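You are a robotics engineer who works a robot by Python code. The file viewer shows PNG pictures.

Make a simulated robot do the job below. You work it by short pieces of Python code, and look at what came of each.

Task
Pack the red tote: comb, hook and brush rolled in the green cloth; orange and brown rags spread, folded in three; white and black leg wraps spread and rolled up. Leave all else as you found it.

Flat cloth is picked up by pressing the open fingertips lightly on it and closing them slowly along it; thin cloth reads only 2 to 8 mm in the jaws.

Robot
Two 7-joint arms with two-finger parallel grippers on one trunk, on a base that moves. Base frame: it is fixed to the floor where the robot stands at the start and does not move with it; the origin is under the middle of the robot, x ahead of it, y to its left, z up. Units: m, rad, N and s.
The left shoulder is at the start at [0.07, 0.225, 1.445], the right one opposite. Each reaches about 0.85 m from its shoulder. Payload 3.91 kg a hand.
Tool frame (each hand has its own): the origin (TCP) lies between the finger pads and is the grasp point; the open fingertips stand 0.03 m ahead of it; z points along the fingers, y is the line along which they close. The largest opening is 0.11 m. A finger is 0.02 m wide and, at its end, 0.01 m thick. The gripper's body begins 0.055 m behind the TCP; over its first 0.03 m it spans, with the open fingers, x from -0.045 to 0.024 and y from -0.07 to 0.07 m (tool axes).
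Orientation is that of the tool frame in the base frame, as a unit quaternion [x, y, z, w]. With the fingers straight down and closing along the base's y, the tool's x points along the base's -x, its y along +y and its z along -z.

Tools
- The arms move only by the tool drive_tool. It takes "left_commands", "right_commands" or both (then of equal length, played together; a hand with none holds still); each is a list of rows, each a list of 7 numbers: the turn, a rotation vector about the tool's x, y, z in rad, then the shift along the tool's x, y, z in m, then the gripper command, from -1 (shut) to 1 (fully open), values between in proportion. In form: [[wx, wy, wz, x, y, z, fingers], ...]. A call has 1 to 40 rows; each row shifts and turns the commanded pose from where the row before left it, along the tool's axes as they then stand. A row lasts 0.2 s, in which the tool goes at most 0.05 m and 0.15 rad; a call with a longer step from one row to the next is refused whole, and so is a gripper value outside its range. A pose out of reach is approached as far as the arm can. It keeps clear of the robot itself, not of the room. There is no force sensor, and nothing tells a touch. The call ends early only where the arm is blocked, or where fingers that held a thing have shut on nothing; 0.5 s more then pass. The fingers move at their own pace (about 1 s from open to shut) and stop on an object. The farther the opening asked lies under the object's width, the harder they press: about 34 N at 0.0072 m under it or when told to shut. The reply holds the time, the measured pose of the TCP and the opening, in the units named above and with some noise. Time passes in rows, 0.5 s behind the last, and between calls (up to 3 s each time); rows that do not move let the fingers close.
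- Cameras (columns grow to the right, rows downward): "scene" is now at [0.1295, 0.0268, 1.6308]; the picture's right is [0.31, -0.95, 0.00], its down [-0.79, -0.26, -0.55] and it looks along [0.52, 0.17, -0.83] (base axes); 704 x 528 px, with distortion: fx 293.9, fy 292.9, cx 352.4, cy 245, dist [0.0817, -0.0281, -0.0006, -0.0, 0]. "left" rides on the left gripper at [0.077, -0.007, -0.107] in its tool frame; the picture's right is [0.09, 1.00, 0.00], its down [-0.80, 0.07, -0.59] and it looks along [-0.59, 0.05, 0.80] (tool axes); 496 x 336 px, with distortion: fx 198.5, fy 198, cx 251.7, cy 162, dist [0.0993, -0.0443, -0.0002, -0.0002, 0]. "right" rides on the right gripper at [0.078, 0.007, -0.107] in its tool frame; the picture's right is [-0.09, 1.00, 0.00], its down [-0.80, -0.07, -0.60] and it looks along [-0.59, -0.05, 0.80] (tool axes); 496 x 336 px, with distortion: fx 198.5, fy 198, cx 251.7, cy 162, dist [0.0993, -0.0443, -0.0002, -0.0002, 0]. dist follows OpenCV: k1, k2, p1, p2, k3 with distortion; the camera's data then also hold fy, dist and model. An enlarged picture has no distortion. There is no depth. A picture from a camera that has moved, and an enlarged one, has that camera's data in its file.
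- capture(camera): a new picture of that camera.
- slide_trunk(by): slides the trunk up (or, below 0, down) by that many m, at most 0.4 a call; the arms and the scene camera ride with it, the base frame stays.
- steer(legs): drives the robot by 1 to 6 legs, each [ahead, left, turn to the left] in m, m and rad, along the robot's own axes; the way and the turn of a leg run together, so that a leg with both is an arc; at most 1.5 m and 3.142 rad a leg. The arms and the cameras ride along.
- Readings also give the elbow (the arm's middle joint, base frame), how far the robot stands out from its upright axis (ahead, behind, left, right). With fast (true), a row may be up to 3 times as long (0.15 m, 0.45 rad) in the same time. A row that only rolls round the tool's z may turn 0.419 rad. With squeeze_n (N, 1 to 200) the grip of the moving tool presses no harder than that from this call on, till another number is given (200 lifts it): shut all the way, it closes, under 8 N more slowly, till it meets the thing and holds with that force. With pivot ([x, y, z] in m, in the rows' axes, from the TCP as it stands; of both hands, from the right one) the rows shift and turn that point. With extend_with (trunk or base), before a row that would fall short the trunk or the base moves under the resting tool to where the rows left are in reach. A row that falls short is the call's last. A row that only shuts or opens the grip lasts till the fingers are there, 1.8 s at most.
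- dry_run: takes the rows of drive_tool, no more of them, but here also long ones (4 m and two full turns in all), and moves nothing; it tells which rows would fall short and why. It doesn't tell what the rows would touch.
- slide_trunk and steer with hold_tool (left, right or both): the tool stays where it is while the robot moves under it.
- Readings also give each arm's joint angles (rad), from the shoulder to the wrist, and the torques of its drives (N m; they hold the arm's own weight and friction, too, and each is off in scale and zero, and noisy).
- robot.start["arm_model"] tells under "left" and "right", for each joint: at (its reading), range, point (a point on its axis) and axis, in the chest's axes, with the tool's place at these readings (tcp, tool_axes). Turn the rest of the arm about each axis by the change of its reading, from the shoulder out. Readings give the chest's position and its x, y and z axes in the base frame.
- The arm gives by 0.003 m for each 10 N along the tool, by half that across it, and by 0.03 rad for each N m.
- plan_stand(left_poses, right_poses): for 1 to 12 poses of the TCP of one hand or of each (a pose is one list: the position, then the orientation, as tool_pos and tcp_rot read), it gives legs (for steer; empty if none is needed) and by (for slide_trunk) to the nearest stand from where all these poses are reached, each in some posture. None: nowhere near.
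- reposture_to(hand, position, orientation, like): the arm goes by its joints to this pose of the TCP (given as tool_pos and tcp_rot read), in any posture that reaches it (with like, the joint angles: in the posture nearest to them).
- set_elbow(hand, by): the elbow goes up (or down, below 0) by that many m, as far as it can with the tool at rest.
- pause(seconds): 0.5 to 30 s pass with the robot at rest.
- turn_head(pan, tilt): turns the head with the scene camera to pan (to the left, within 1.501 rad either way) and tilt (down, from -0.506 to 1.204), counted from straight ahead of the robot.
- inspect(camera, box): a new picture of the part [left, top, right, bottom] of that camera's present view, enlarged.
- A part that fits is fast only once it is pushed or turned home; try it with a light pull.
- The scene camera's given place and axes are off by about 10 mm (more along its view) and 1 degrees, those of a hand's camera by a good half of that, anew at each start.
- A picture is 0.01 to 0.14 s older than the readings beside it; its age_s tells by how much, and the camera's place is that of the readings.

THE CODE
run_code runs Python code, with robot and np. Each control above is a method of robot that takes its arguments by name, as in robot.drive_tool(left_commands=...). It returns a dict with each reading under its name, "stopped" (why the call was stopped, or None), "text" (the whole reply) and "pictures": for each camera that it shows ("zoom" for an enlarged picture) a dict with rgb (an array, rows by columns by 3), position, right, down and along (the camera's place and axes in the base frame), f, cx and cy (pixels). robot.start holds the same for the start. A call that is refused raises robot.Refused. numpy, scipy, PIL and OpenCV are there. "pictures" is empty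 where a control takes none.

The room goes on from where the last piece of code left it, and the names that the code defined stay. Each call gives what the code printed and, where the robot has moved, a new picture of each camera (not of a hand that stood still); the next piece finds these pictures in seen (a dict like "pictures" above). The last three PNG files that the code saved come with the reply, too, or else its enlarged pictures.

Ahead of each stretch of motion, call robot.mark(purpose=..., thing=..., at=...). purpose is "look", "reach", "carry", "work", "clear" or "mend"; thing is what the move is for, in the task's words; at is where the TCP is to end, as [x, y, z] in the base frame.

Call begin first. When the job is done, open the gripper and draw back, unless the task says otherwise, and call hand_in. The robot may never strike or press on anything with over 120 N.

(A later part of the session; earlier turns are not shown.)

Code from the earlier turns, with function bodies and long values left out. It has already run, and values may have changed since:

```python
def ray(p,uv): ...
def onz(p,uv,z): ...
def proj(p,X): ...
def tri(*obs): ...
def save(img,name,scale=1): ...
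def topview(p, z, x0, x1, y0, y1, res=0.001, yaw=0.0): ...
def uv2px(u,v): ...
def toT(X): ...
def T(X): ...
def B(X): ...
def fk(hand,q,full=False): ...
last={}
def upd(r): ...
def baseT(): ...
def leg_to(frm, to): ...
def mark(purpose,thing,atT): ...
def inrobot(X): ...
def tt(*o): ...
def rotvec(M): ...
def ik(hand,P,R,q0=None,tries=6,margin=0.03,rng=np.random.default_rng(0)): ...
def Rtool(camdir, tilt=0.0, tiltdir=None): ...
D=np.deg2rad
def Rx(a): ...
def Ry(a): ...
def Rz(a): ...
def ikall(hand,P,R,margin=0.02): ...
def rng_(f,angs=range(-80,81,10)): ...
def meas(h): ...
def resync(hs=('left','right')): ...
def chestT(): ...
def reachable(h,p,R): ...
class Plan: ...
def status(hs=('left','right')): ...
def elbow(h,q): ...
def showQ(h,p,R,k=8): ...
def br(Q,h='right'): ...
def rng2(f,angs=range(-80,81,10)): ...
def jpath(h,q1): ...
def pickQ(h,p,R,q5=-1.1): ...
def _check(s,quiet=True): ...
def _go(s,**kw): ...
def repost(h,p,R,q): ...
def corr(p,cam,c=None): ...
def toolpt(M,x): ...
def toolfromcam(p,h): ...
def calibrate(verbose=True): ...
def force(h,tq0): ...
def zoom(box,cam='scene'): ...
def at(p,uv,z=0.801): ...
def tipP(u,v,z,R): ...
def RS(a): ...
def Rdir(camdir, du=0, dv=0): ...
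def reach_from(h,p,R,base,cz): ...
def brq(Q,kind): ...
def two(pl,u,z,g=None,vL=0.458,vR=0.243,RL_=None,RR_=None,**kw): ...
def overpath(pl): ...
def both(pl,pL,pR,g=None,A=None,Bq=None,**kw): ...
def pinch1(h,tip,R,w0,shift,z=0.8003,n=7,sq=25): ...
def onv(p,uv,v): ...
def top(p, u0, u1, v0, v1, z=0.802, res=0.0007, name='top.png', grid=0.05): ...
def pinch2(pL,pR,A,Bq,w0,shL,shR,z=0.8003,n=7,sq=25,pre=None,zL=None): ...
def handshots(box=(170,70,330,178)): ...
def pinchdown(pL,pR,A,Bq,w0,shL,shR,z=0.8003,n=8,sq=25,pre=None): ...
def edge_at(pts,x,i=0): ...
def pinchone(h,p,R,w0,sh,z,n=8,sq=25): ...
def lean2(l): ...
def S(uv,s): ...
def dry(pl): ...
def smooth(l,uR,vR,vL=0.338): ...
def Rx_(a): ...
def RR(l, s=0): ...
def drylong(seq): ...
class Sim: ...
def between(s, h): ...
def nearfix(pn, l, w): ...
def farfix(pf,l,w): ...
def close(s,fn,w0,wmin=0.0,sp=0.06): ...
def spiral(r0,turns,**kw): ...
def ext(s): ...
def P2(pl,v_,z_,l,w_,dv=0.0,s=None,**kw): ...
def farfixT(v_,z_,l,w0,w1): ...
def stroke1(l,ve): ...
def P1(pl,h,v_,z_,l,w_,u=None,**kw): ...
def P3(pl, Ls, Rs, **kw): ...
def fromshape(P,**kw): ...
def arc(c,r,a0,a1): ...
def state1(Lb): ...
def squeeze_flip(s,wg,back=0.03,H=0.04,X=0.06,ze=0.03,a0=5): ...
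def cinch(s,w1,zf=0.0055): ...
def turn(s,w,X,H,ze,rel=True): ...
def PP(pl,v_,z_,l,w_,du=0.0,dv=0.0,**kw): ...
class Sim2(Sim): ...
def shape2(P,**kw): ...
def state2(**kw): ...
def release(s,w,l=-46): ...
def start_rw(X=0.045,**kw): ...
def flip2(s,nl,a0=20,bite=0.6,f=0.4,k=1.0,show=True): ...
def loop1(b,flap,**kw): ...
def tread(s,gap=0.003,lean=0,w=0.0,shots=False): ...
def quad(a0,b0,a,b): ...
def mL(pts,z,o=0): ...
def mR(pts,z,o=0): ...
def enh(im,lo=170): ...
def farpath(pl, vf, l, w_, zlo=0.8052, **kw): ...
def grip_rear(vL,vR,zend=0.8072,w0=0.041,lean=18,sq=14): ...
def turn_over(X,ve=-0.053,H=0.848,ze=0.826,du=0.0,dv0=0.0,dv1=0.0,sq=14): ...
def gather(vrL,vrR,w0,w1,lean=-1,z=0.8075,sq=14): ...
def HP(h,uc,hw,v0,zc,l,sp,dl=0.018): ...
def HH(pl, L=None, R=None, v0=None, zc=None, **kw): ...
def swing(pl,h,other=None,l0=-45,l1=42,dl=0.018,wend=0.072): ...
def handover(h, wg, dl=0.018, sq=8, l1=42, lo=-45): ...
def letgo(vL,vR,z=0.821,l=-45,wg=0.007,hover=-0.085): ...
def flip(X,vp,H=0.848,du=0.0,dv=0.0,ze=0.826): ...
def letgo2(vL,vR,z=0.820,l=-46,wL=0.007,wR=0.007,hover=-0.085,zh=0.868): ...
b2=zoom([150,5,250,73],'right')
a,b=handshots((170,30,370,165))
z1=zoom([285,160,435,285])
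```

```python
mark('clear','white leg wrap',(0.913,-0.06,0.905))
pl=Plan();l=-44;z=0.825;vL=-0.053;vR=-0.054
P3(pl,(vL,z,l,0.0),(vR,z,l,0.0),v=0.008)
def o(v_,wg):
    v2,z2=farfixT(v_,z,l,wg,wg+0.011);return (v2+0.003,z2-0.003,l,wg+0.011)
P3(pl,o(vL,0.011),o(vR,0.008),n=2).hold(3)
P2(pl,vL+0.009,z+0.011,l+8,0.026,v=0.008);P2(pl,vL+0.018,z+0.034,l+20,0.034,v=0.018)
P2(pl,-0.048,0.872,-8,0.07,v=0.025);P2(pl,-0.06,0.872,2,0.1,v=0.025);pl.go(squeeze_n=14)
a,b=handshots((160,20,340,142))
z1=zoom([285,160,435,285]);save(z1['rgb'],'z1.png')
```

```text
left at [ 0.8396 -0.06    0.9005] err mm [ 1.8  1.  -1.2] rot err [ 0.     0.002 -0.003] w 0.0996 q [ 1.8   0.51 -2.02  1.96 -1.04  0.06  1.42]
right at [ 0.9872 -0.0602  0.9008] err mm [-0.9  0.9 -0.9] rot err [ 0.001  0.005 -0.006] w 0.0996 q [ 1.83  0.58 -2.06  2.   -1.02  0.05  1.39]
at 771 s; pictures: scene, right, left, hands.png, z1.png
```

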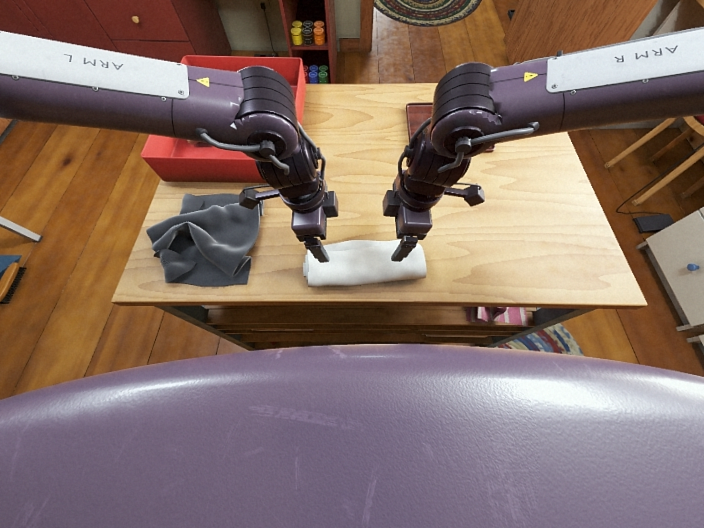

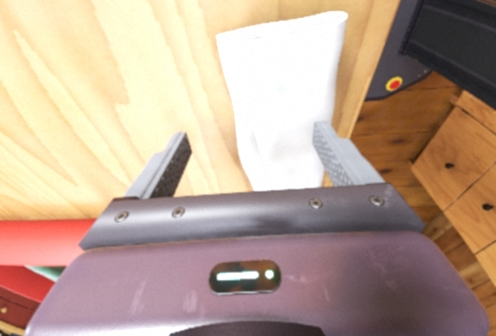

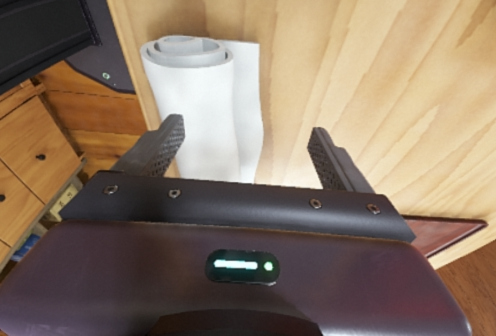

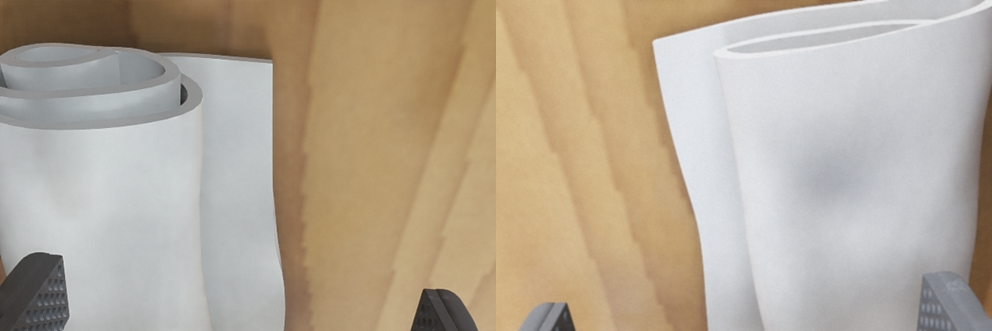

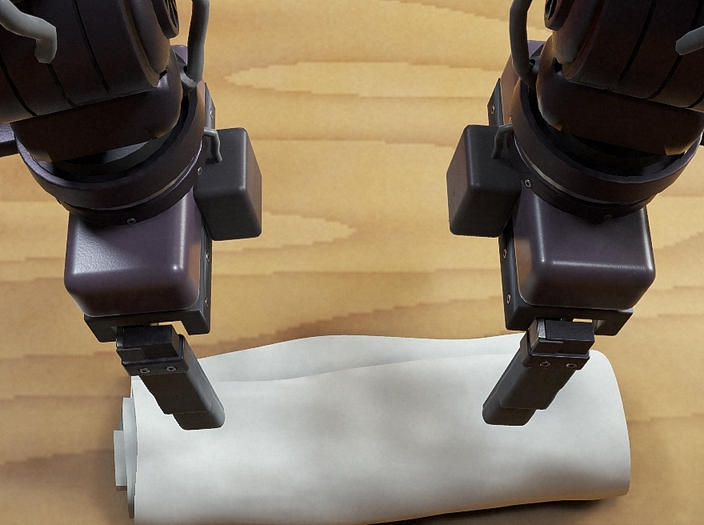

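```python
a,b=handshots((120,5,370,175))
z1=zoom([285,200,445,310]);save(z1['rgb'],'z1.png')
z3=zoom([130,45,330,195]);save(z3['rgb'],'z3.png')
print(z1['rgb'].shape,z3['rgb'].shape)
```

```text
(525, 704, 3) (525, 704, 3)
at 771 s; pictures: hands.png, z1.png, z3.png
```

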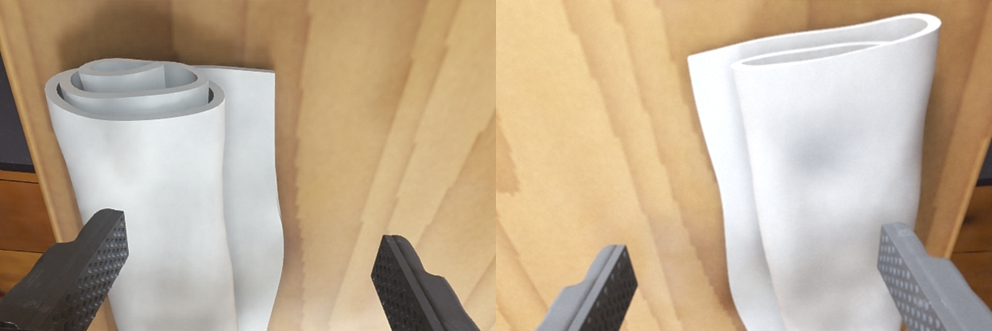

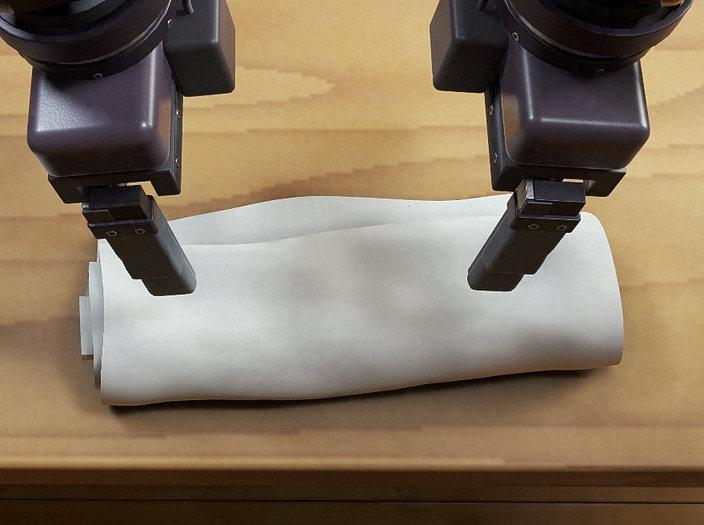

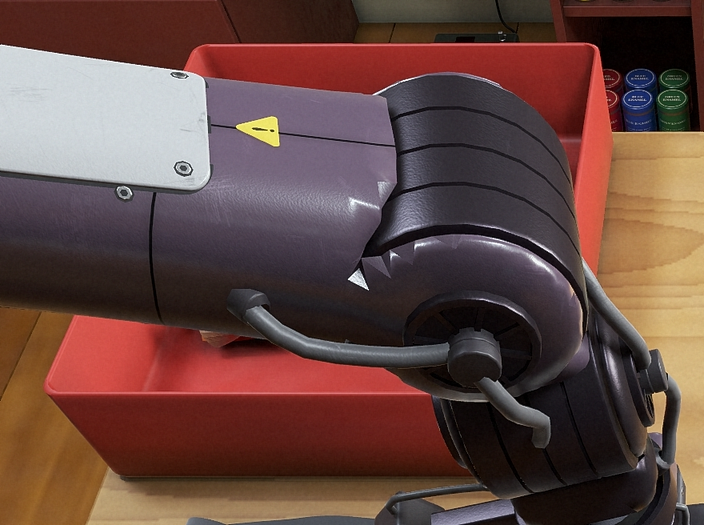

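```python
print('L rear',mL([(45,88),(62,160),(80,220)],0.812),'front',mL([(226,98)],0.812),'tail',mL([(274,70)],0.804),'core',mL([(80,68)],0.82))
print('R rear',mR([(941,22),(925,120),(918,220)],0.812),'front',mR([(732,65)],0.812),'tail',mR([(688,57)],0.804))
print('rear', [np.round(at(z1,q,0.812)[:2],3).tolist() for q in [(102,403),(190,399),(280,400),(400,389),(500,376),(618,365)]])
print('ends', [np.round(at(z1,q,0.825)[:2],3).tolist() for q in [(80,320),(103,320),(620,300)]])
print('rim', [np.round(at(z3,q,0.879)[:2],3).tolist() for q in [(47,392),(250,393),(430,395),(197,44),(597,44)]])
print('foot', [np.round(at(z3,q,0.80)[:2],3).tolist() for q in [(122,476),(300,478),(460,479)]])
```

```text
L rear [[0.8109, -0.1501], [0.843, -0.1511], [0.8769, -0.1501]] front [[0.8084, -0.0729]] tail [[0.7978, -0.0526]] core [[0.7996, -0.1307]]
R rear [[1.0456, -0.1358], [1.009, -0.1371], [0.9563, -0.1439]] front [[1.0379, -0.0539]] tail [[1.0405, -0.0348]]
rear [[0.807, -0.148], [0.848, -0.146], [0.89, -0.147], [0.946, -0.143], [0.993, -0.137], [1.049, -0.132]]
ends [[0.796, -0.111], [0.807, -0.111], [1.051, -0.104]]
rim [[0.43, 0.143], [0.562, 0.14], [0.679, 0.136], [0.435, 0.521], [0.761, 0.513]]
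foot [[0.436, 0.14], [0.563, 0.136], [0.677, 0.133]]
at 771 s; pictures: none, as the robot has not moved
```

```python
cL=0.850;cR=0.995
mark('reach','white leg wrap',(0.9225,-0.147,0.837))
pl=Plan();P2(pl,-0.115,0.868,12,0.046,dv=0.006,v=0.03);pl.go(squeeze_n=14)
grip_rear(-0.149,-0.137,w0=0.046)
print(last['left_width'],last['right_width'])
mark('carry','white leg wrap',(0.599,0.2,0.87))
pl=Plan();P2(pl,-0.132,0.85,12,0.0,dv=0.003,v=0.018);P2(pl,-0.11,0.91,10,0.0,v=0.025)
PP(pl,0.0,1.02,10,0.0,du=-0.0215,v=0.035);pl.go(squeeze_n=14)
cL-=0.0215;cR-=0.0215
a,b=handshots((130,20,380,190))
```

```text
left at [ 0.8475 -0.1264  0.8956] err mm [ 1.7  0.8 -1.5] rot err [-0.004 -0.    -0.002] w 0.0715 q [ 1.81  0.48 -2.04  2.26 -1.04 -0.27  1.67]
right at [ 0.9982 -0.1144  0.8966] err mm [-1.   0.8 -0.5] rot err [ 0.001  0.003 -0.007] w 0.0715 q [ 1.85  0.66 -2.11  2.3  -1.01 -0.26  1.53]
left at [ 0.8488 -0.1501  0.8397] err mm [3.  3.1 4.2] rot err [ 0.02   0.    -0.001] w 0.0224 q [ 1.65  0.39 -2.17  2.26 -0.98 -0.63  1.7 ]
right at [ 0.9961 -0.1378  0.8399] err mm [-3.   3.4  4.4] rot err [ 0.024  0.004 -0.009] w 0.025 q [ 1.66  0.6  -2.21  2.3  -0.9  -0.64  1.5 ]
0.0224 0.025
left at [ 0.8266 -0.004   1.0478] err mm [ 2.3  1.1 -1.5] rot err [ 0.     0.002 -0.003] w 0.0117 q [ 2.08  0.57 -1.88  1.92 -1.22  0.26  1.36]
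right at [ 0.9767 -0.0041  1.0483] err mm [-0.9  1.  -1. ] rot err [ 0.001  0.002 -0.005] w 0.014 q [ 2.08  0.57 -1.88  1.93 -1.22  0.26  1.38]
at 779 s; pictures: scene, right, left, hands.png
```

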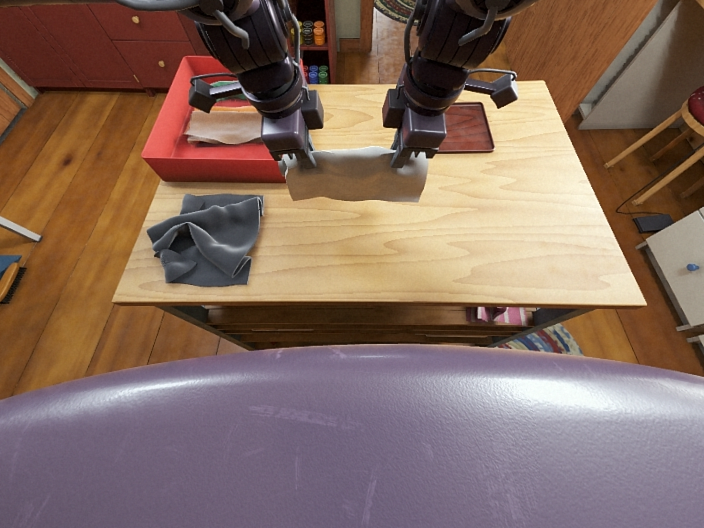

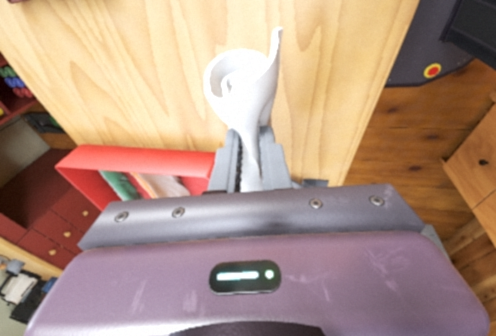

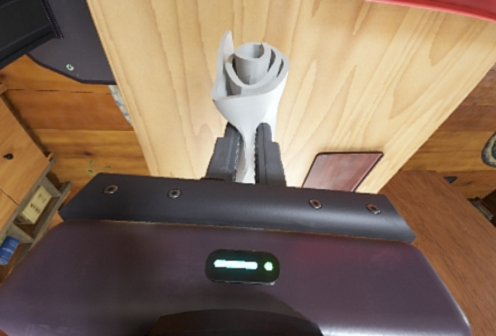

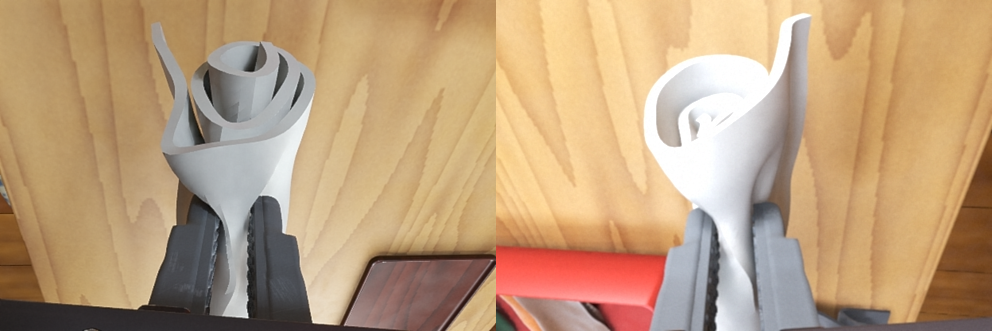

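```python
def onu(p,uv,u):
    A=at(p,uv,0.8);C=T(p['position']);t=(u-C[0])/(A[0]-C[0]);return np.round(C+t*(A-C),3)
print('L tail end',onu(a,(128,23),0.778),'L bottom',onu(a,(240,42),0.778),'far',onu(a,(315,80),0.785),'near',onu(a,(163,152),0.787))
print('R tail end',onu(b,(305,15),1.019),'R bottom',onu(b,(215,56),1.017),'far',onu(b,(148,115),1.02))
z1=zoom([260,125,450,225]);save(z1['rgb'],'z1.png')
mark('carry','white leg wrap',(0.599,0.0,1.048))
b0=baseT();print(b0)
r=upd(robot.steer(legs=[leg_to(baseT(),np.array([0.599,-0.46,np.pi/2]))]));resync();print(baseT());status()
```

```text
L tail end [ 0.778 -0.037  0.964] L bottom [0.778 0.005 0.981] far [0.785 0.031 0.997] near [ 0.787 -0.025  1.049]
R tail end [ 1.019 -0.019  0.891] R bottom [1.017 0.019 0.948] far [1.02  0.027 1.02 ]
[ 0.9013 -0.4644  1.569 ]
[ 0.5969 -0.4603  1.578 ]
left at [ 0.5238 -0.0001  1.0472] err mm [0. 0. 0.] rot err [0. 0. 0.] w 0.0117 q [ 2.09  0.56 -1.86  1.95 -1.23  0.26  1.4 ]
right at [ 0.6737 -0.0007  1.0484] err mm [0. 0. 0.] rot err [0. 0. 0.] w 0.014 q [ 2.09  0.61 -1.87  1.97 -1.23  0.25  1.38]
at 784 s; pictures: scene, right, left, z1.png
```

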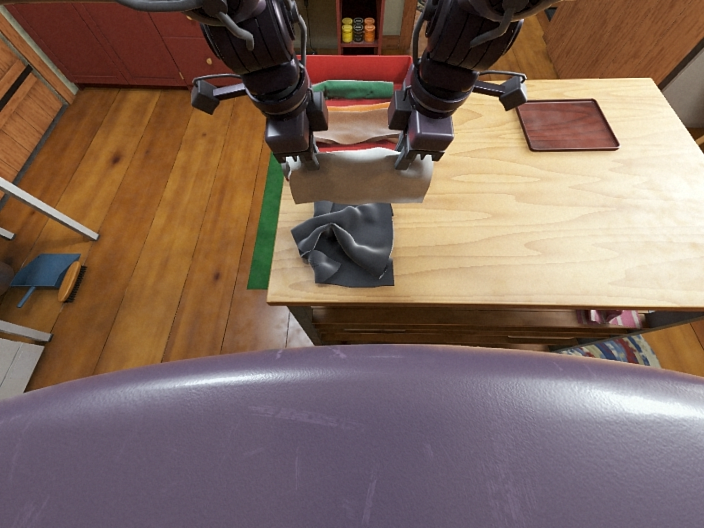

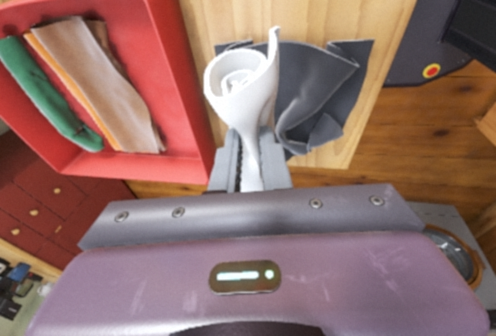

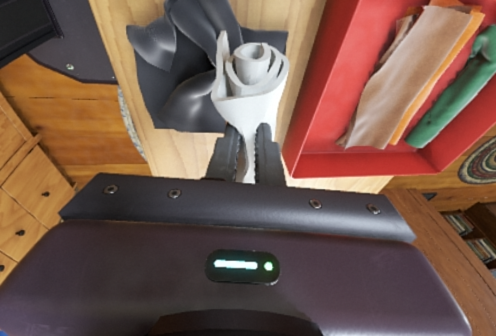

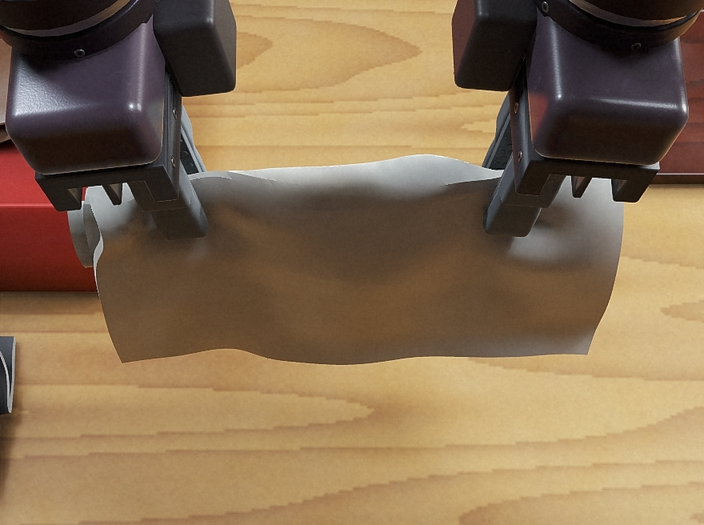

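```python
print('L corner',tt((z1,(122,362)),(a,(128,23))));print('R corner',tt((z1,(588,354)),(b,(305,15))))
a1=zoom([270,0,496,200],'left');b1=zoom([0,0,226,200],'right');print(a1['rgb'].shape)
save(np.concatenate([a1['rgb'],b1['rgb']],1),'hands.png')
z3=zoom([255,45,455,215]);save(z3['rgb'],'z3.png');print(z3['rgb'].shape)
```

```text
L corner (array([ 0.787 , -0.035 ,  0.9465]), [0.0055, 0.0055])
R corner (array([ 1.0263, -0.02  ,  0.9311]), [0.0013, 0.0013])
(331, 496, 3)
(525, 704, 3)
at 785 s; pictures: hands.png, z3.png
```

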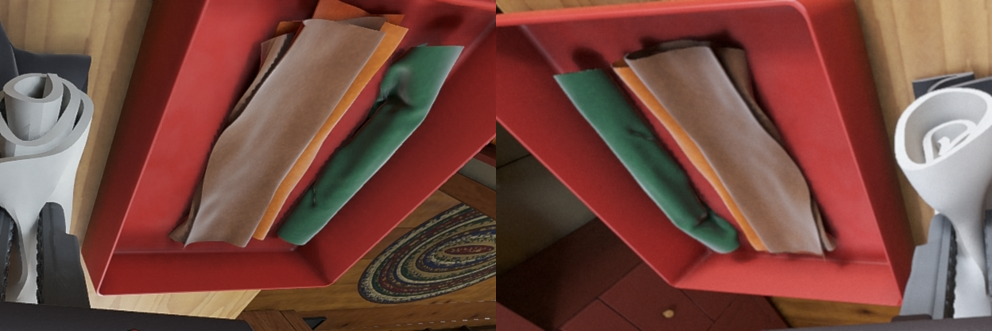

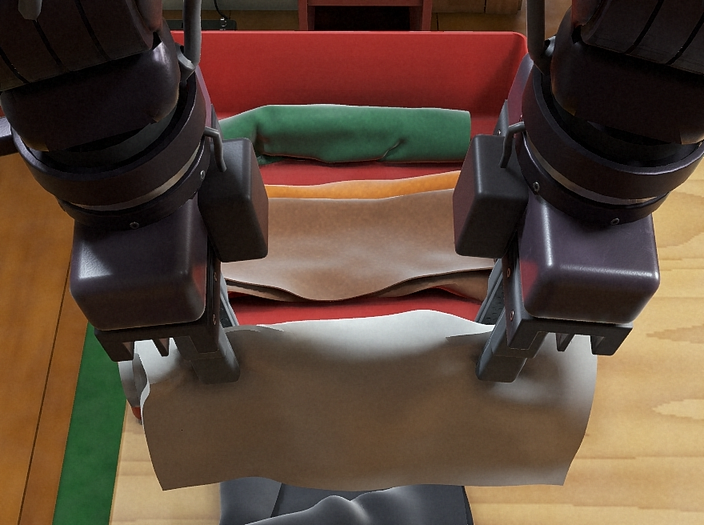

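```python
def m(p,pts,z,o=0): return [np.round(at(p,(x-o,y),z)[:2],3).tolist() for x,y in pts]
print('rim near (left cam)',m(a1,[(98,292),(140,170),(187,30)],0.879),'rim right',m(a1,[(200,292),(325,286)],0.879))
print('rim near (right cam)',m(b1,[(902,303),(860,170),(806,15)],0.879,496),'rim left',m(b1,[(800,300),(680,288)],0.879,496))
print('floor corner',m(a1,[(113,252)],0.806),m(b1,[(890,263)],0.806,496))
print('rags near L cam',m(a1,[(168,236),(200,175),(225,125),(262,45)],0.815))
print('rags near R cam',m(b1,[(836,245),(805,175),(775,125),(745,50)],0.815,496))
print('scene',m(z3,[(230,290),(320,303),(380,300),(430,290),(480,298)],0.815))
```

```text
rim near (left cam) [[0.756, 0.139], [0.579, 0.139], [0.47, 0.138]] rim right [[0.77, 0.297], [0.776, 0.517]]
rim near (right cam) [[0.429, 0.147], [0.628, 0.139], [0.747, 0.138]] rim left [[0.418, 0.311], [0.426, 0.522]]
floor corner [[0.753, 0.184]] [[0.433, 0.19]]
rags near L cam [[0.718, 0.255], [0.621, 0.259], [0.56, 0.259], [0.485, 0.257]]
rags near R cam [[0.474, 0.26], [0.588, 0.255], [0.649, 0.262], [0.72, 0.253]]
scene [[0.501, 0.267], [0.576, 0.252], [0.626, 0.254], [0.669, 0.265], [0.71, 0.255]]
at 785 s; pictures: none, as the robot has not moved
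```

```python
cL=0.5265;cR=0.6715
def land(pl,l0=20,l1=10):
    P2(pl,0.16,1.02,l0-2,0.0,v=0.04);P2(pl,0.228,0.97,l0,0.0,v=0.035);P2(pl,0.246,0.897,l0,0.0,v=0.025)
    P2(pl,0.222,0.878,l0-3,0.0,v=0.012);P2(pl,0.182,0.862,l1,0.0,v=0.012)
    return pl
for l0,l1 in[(20,10),(16,6),(12,3)]:
    pl=land(Plan(),l0,l1);P2(pl,0.205,0.842,l1,0.0,v=0.01);print(l0,l1,dry(pl))
```

```text
20 10 every row is in reach
16 6 every row is in reach
12 3 every row is in reach
at 785 s; pictures: scene
```

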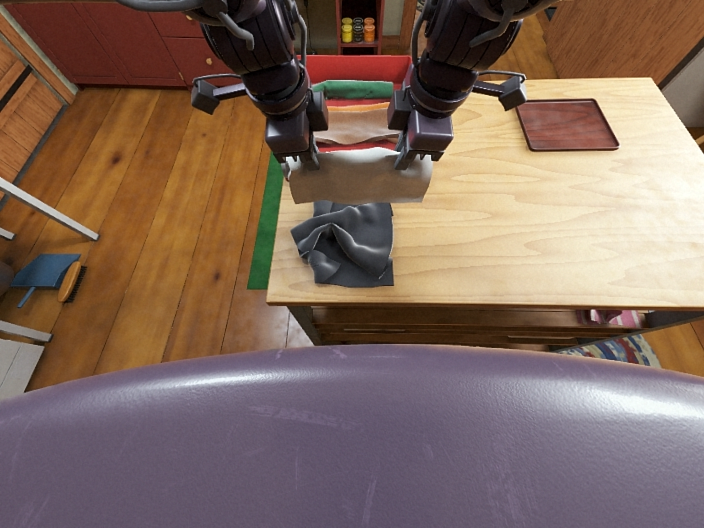

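```python
mark('carry','white leg wrap',(0.599,0.182,0.89))
pl=land(Plan(),15,5);pl.go(squeeze_n=14)
a,b=handshots((130,20,380,190))
z3=zoom([270,70,440,200]);save(z3['rgb'],'z3.png')
for l in(0,-6,-12):
    pl=Plan();P2(pl,0.205,0.842,l,0.0,v=0.01);print(l,dry(pl))
```

```text
left at [0.524  0.1792 0.8917] err mm [ 1.6 -0.2  0.1] rot err [ 0.002 -0.003 -0.001] w 0.0114 q [ 1.68  0.12 -2.13  0.91 -1.02  0.43  0.9 ]
right at [0.6766 0.1788 0.8913] err mm [ 0.9 -0.6 -0.3] rot err [ 0.     0.007 -0.001] w 0.0138 q [ 1.68  0.16 -2.13  0.94 -1.    0.44  0.9 ]
0 every row is in reach
-6 left hand would fall short: row 4 (row 4: joint 3 at its end (1 is at the shoulder); short by 0.01 m and 0.052 rad; another posture of the arm reaches the last pose; with extend_with the robot looks for a place from which the rows are in reach)
right hand would fall short: row 4 (row 4: joint 3 at its end (1 is at the shoulder); short by 0.009 m and 0.052 rad; another posture of the arm reaches th
-12 left hand would fall short: row 3, 4 (row 3: joint 3 at its end (1 is at the shoulder); short by 0.009 m and 0.052 rad; the last pose is in reach with the trunk moved by -0.05 m; with extend_with the robot looks for a place from which the rows are in reach)
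right hand would fall short: row 3, 4 (row 3: joint 3 at its end (1 is at the shoulder); short by 0.008 m and 0.052 rad; the last pose is in r
at 790 s; pictures: scene, right, left, hands.png, z3.png
```

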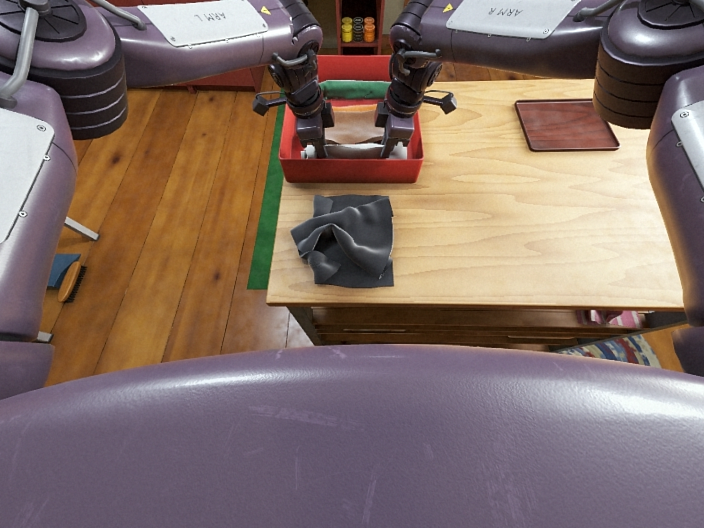

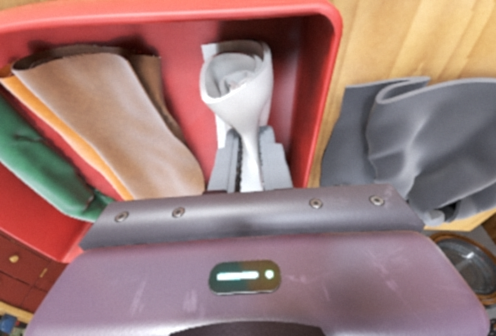

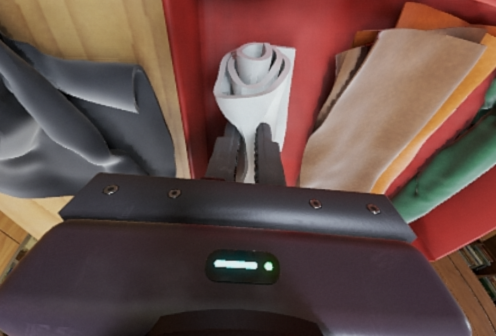

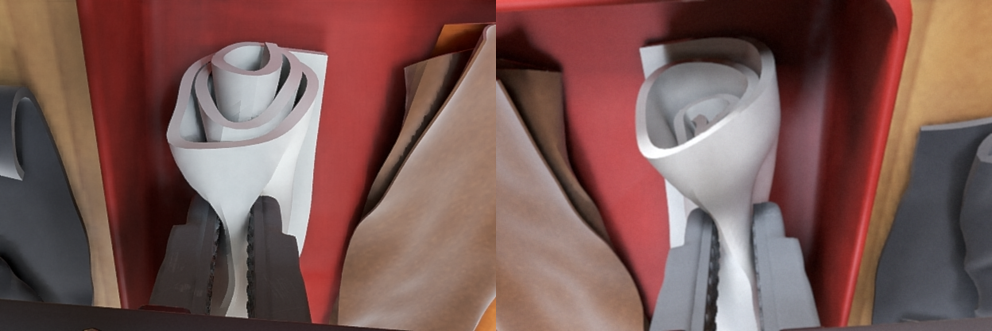

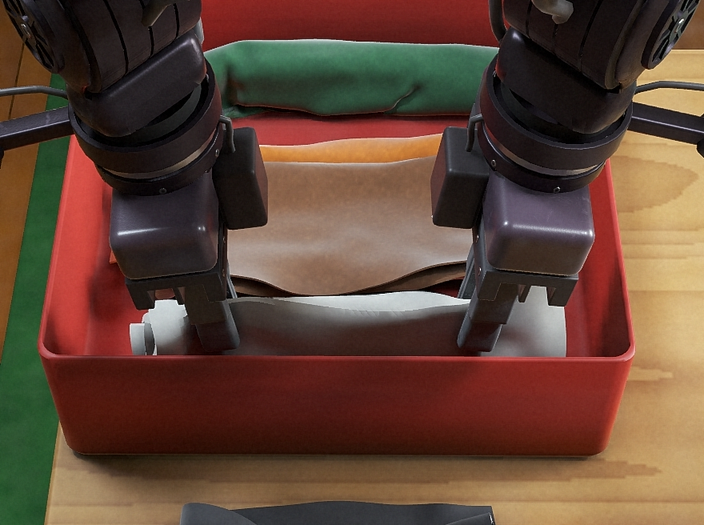

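```python
mark('carry','white leg wrap',(0.599,0.19,0.872))
pl=Plan();P2(pl,0.171,0.862,5,0.0,v=0.008);P2(pl,0.176,0.852,3,0.0,v=0.008);P2(pl,0.191,0.843,1,0.0,v=0.008);pl.go(squeeze_n=14)
mark('clear','white leg wrap',(0.599,0.17,0.99))
pl=Plan();P2(pl,0.195,0.844,1,0.032,n=3).hold(3);P2(pl,0.196,0.872,3,0.036,v=0.012);P2(pl,0.185,0.93,8,0.042,v=0.03);pl.go()
a,b=handshots((130,10,380,180))
z3=zoom([270,70,440,200]);save(z3['rgb'],'z3.png')
```

```text
left at [0.5241 0.1892 0.8738] err mm [ 1.8 -1.3  1.1] rot err [ 0.003 -0.002 -0.002] w 0.0114 q [ 1.6  -0.03 -2.23  0.62 -1.04  0.63  0.82]
right at [0.6764 0.1907 0.8732] err mm [0.7 0.2 0.5] rot err [ 0.001  0.003 -0.001] w 0.0138 q [ 1.61  0.   -2.23  0.64 -1.02  0.63  0.82]
left at [0.5249 0.1812 0.96  ] err mm [2.5 0.3 0.6] rot err [-0.002  0.001 -0.002] w 0.0424 q [ 1.8   0.17 -2.04  1.01 -1.12  0.4   0.91]
right at [0.678  0.1807 0.959 ] err mm [ 2.3 -0.1 -0.4] rot err [-0.001 -0.004 -0.003] w 0.0419 q [ 1.8   0.22 -2.05  1.04 -1.09  0.4   0.9 ]
at 796 s; pictures: scene, right, left, hands.png, z3.png
```

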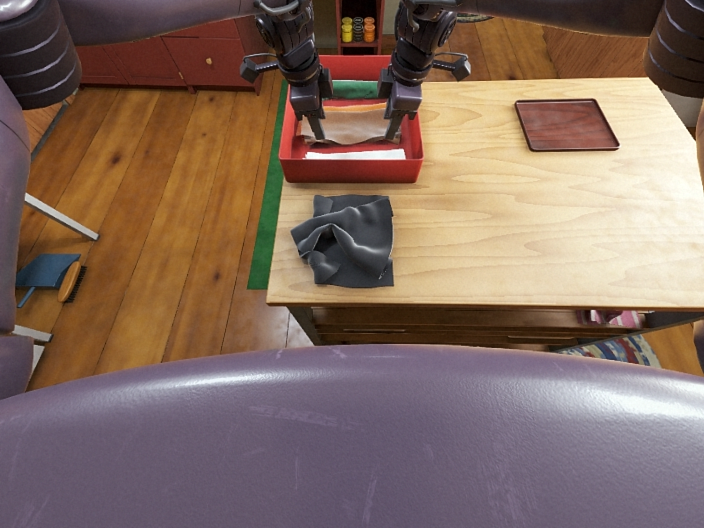

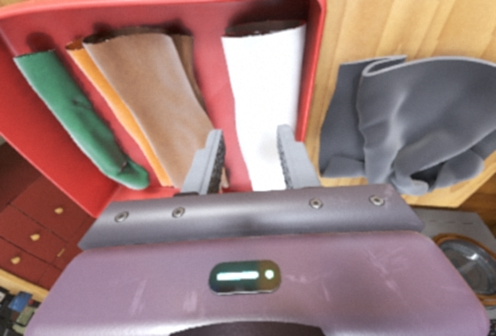

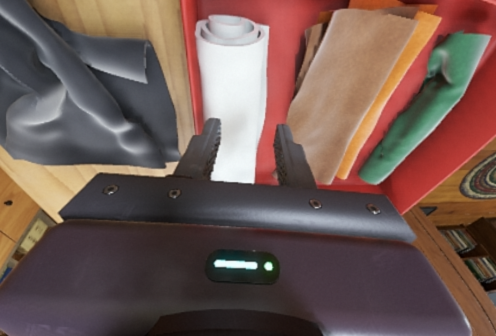

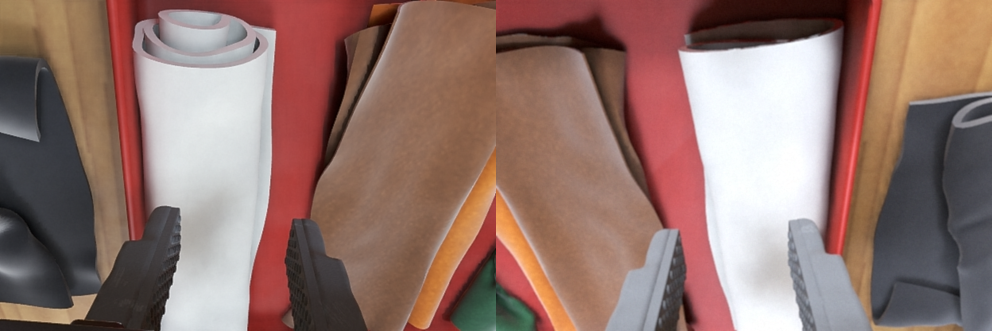

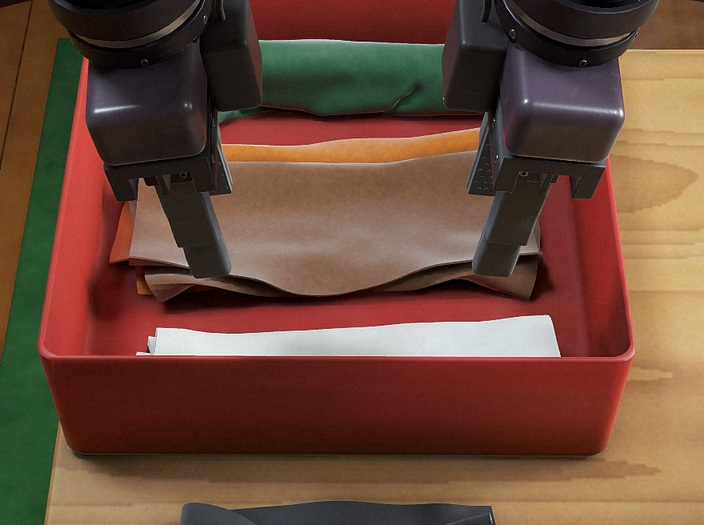

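```python
def gam(im,g=0.6): return (255*(im/255.0)**g).astype(np.uint8)
print('white',m(a,[(135,35),(258,45),(276,30)],0.82),m(b,[(842,28),(680,52)],0.82,496))
k1=zoom([275,185,415,295]);save(gam(k1['rgb']),'k1.png');print(k1['rgb'].shape)
ka=zoom([0,0,230,200],'left');kb=zoom([290,30,496,220],'right');print(ka['rgb'].shape,kb['rgb'].shape)
save(gam(np.concatenate([ka['rgb'],kb['rgb']],1)),'hands.png',1.4)
im=top(k1,0.42,0.76,-0.19,0.13,z=0.805,res=0.0005)
save(gam(im),'top.png')
```

```text
white [[0.487, 0.144], [0.487, 0.207], [0.48, 0.215]] [[0.726, 0.141], [0.72, 0.224]]
(525, 704, 3)
(331, 496, 3) (331, 496, 3)
at 796 s; pictures: k1.png, hands.png, top.png
```

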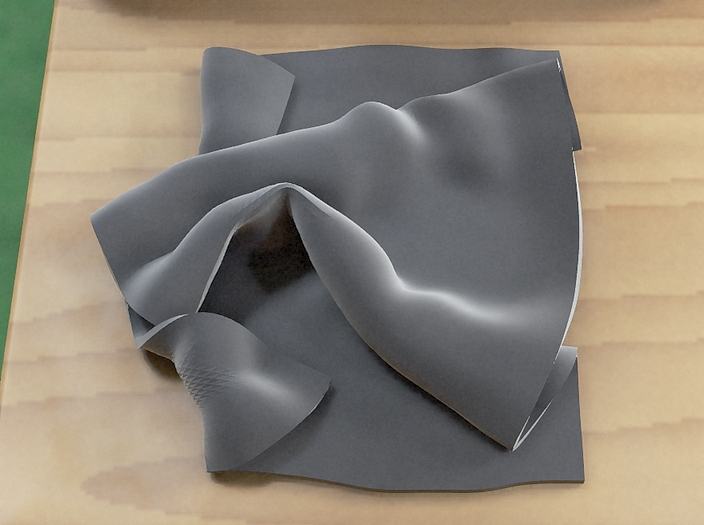

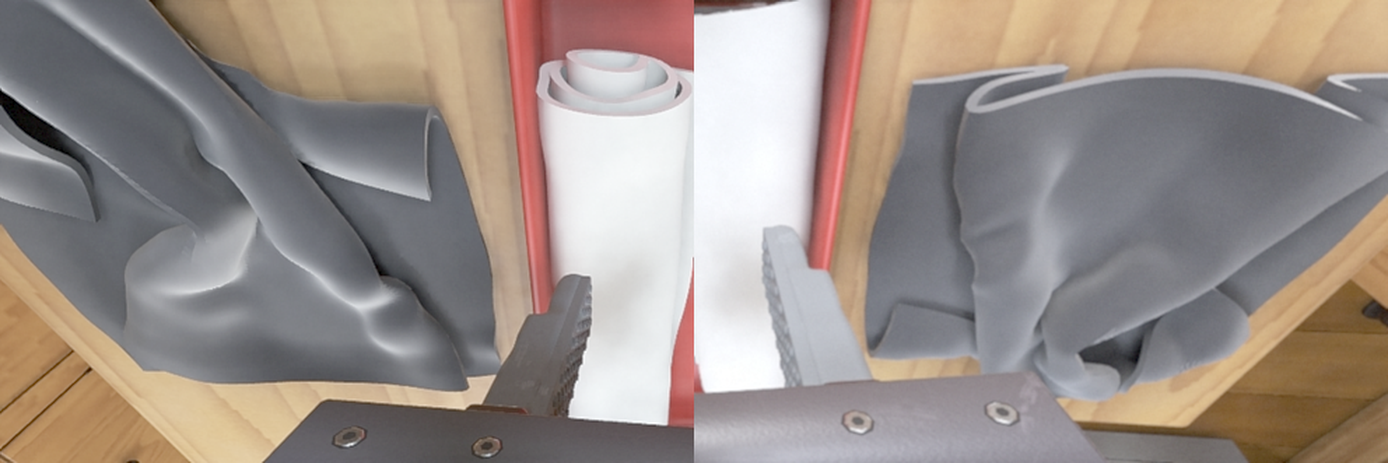

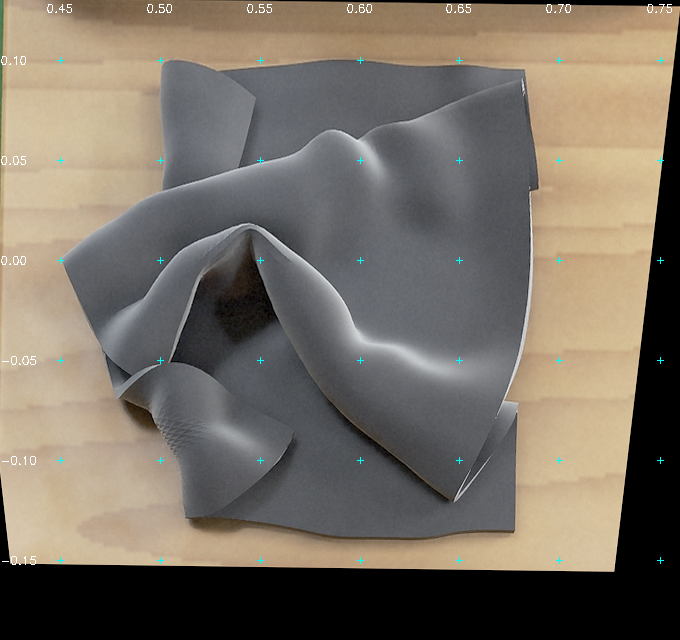

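```python
print('flap corner',tt((k1,(331,381)),(ka,S((95,221),1.4))))
print('far flap corner',tt((k1,(295,77)),(ka,S((430,200),1.4))))
print('pleat tip',tt((k1,(513,450)),(ka,S((140,370),1.4))))
print('NR corner',at(k1,(583,481),0.803),'FR',at(k1,(559,51),0.803),at(kb,S((913-694,80),1.4),0.803))
k2=zoom([300,235,400,295]);save(gam(k2['rgb'],0.5),'k2.png')
ka2=zoom([0,50,90,140],'left');save(gam(ka2['rgb'],0.55),'ka2.png',1.5)
```

```text
flap corner (array([ 0.5673, -0.0864,  0.8051]), [0.0006, 0.0006])
far flap corner (array([0.5488, 0.0796, 0.8071]), [0.001, 0.001])
pleat tip (array([ 0.6535, -0.1199,  0.8161]), [0.0087, 0.0087])
NR corner [ 0.677  -0.1347  0.803 ] FR [0.6826 0.0964 0.803 ] [0.6836 0.0979 0.803 ]
at 796 s; pictures: k2.png, ka2.png
```

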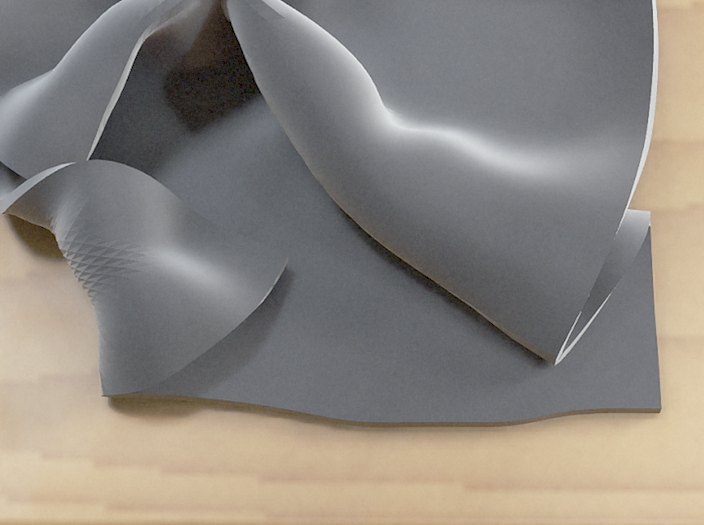

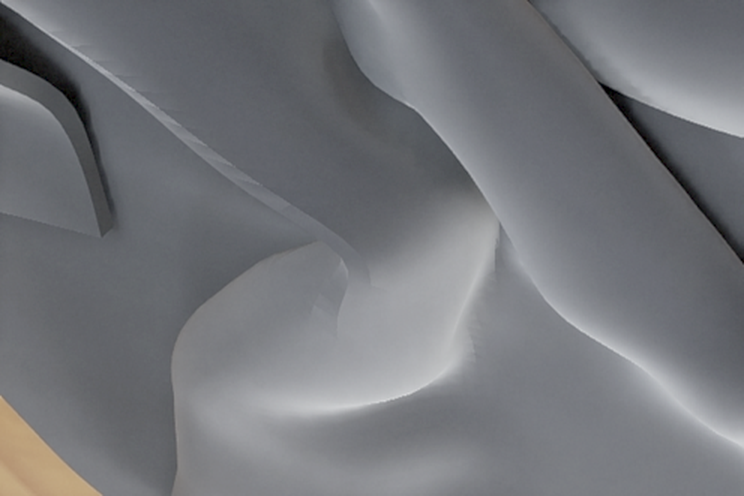

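```python
RLc=Rdir(100,-3.4,-0.6)
dn=np.array([np.cos(D(10)),np.sin(D(10))]);cor=np.array([0.5673,-0.0864]);w0=0.046
cen=cor+dn*(0.005-w0/2);print(cen)
RRh=RR(3.3,4)[1]
pl=Plan()
pl.to(L=(tipP(0.535,0.06,0.95,Rdir(150,3,5)),Rdir(150,3,5),w0),R=(tipP(0.70,0.06,0.95,RR(5,8)[1]),RR(5,8)[1],0.038),v=0.04,w=0.14)
pl.to(L=(tipP(*cen,0.862,RLc),RLc,w0),R=(tipP(0.725,-0.115,0.885,RRh),RRh,0.038),via={'left':[tipP(0.545,-0.07,0.94,RLc)]},v=0.035,w=0.14)
print(dry(pl))
mark('reach','black leg wrap',(cen[0],cen[1],0.84))
pl.go(squeeze_n=20)
a,b=handshots((170,50,340,165))
```

```text
[ 0.5496 -0.0895]
every row is in reach
left at [ 0.5536 -0.0895  0.8925] err mm [ 2.3 -0.3  0.6] rot err [ 0.002  0.    -0.   ] w 0.0455 q [ 1.92  0.2  -2.13  1.96 -1.06  0.17  0.3 ]
right at [ 0.7291 -0.1169  0.915 ] err mm [ 2.  -0.2  0.1] rot err [ 0.     0.006 -0.002] w 0.039 q [ 1.86  0.78 -2.03  2.3  -1.16 -0.06  1.47]
at 799 s; pictures: scene, right, left, hands.png
```

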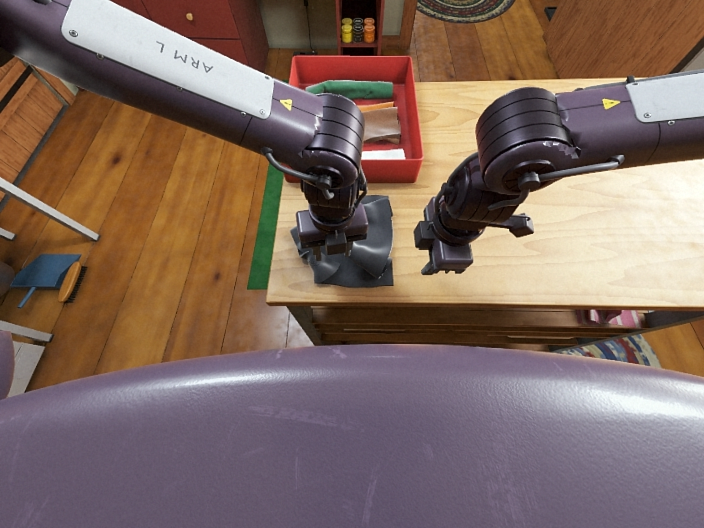

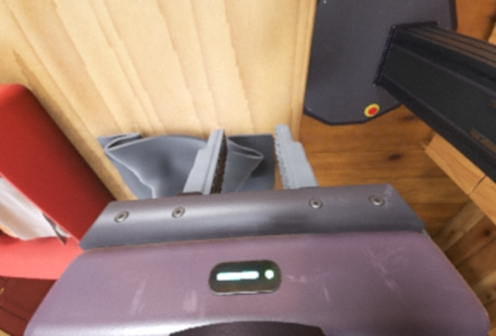

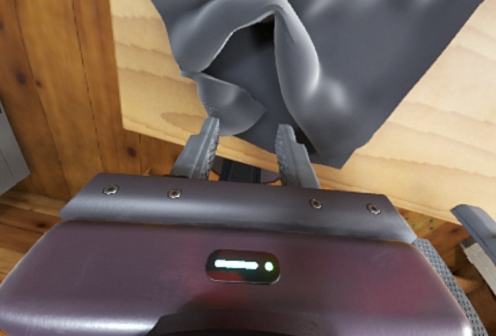

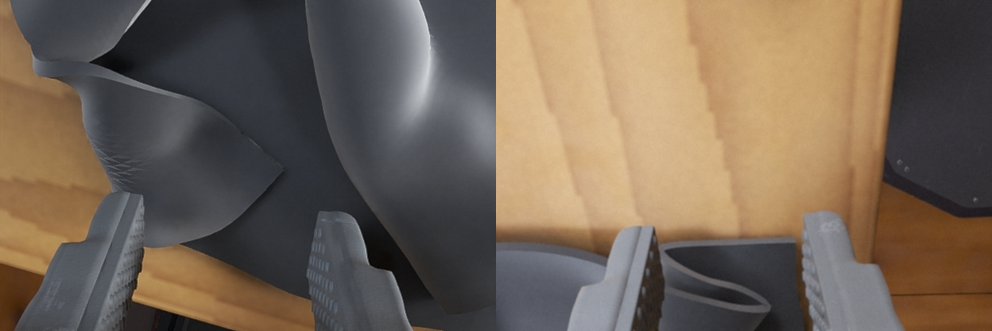

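```python
print('flap corner',tt((k1,(331,381)),(a,(284,168))),at(a,(284,168),0.807))
print('NR',tt((k1,(583,481)),(b,(794-496,240))),at(b,(794-496,240),0.803))
print('pleat tip',tt((k1,(513,450)),(b,(770-496,310))))
b2=zoom([215,120,285,168],'right');save(gam(b2['rgb']),'b2.png',1.6)
print(b2['f'])
```

```text
flap corner (array([ 0.5667, -0.0878,  0.8076]), [0.0002, 0.0002]) [ 0.5666 -0.088   0.807 ]
NR (array([ 0.6771, -0.1343,  0.8022]), [0.0002, 0.0002]) [ 0.6775 -0.1341  0.803 ]
pleat tip (array([ 0.6462, -0.1227,  0.8119]), [0.0005, 0.0005])
1370.2
at 799 s; pictures: b2.png
```

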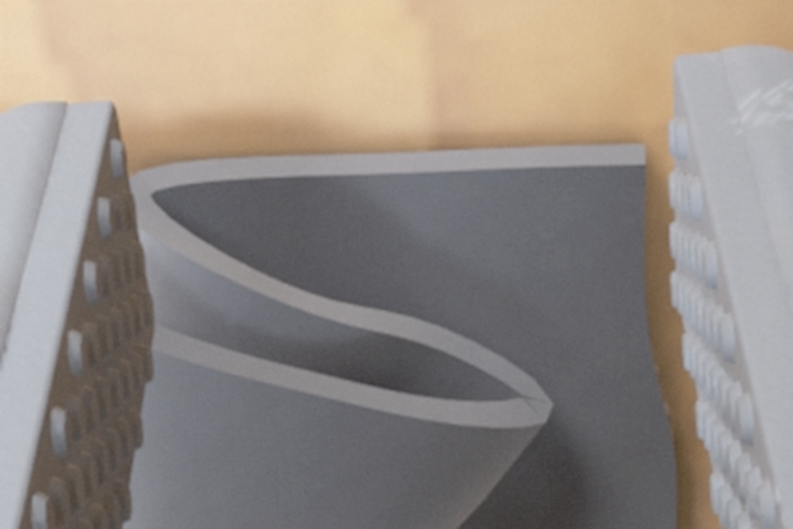

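```python
cor=np.array([0.5667,-0.0878]);cen=cor+dn*(0.004-w0/2)-np.array([0.0015,0])
mark('reach','black leg wrap',(cen[0],cen[1],0.837))
pl=Plan().to(L=(tipP(*cen,0.825,RLc),RLc,w0),v=0.02).to(L=(tipP(*cen,0.8068,RLc),RLc,w0),v=0.009).hold(1)
c2=cen-dn*0.015
pl.to(L=(tipP(*c2,0.8062,RLc),RLc,0.0),n=8).hold(3)
pl.to(L=(tipP(*(c2-dn*0.008),0.832,RLc),RLc,0.0),v=0.013)
pl.go(squeeze_n=22)
a=zoom([170,50,340,165],'left');b=zoom([170,90,340,205],'right');save(gam(np.concatenate([a['rgb'],b['rgb']],1)),'hands.png')
k2=zoom([275,185,415,295]);save(gam(k2['rgb']),'k2.png')
```

```text
left at [ 0.5282 -0.0948  0.8625] err mm [ 2.6 -0.   0.6] rot err [0.002 0.003 0.004] w 0.0039 q [ 1.88  0.25 -2.21  1.99 -1.02  0.09  0.27]
at 804 s; pictures: scene, left, hands.png, k2.png
```

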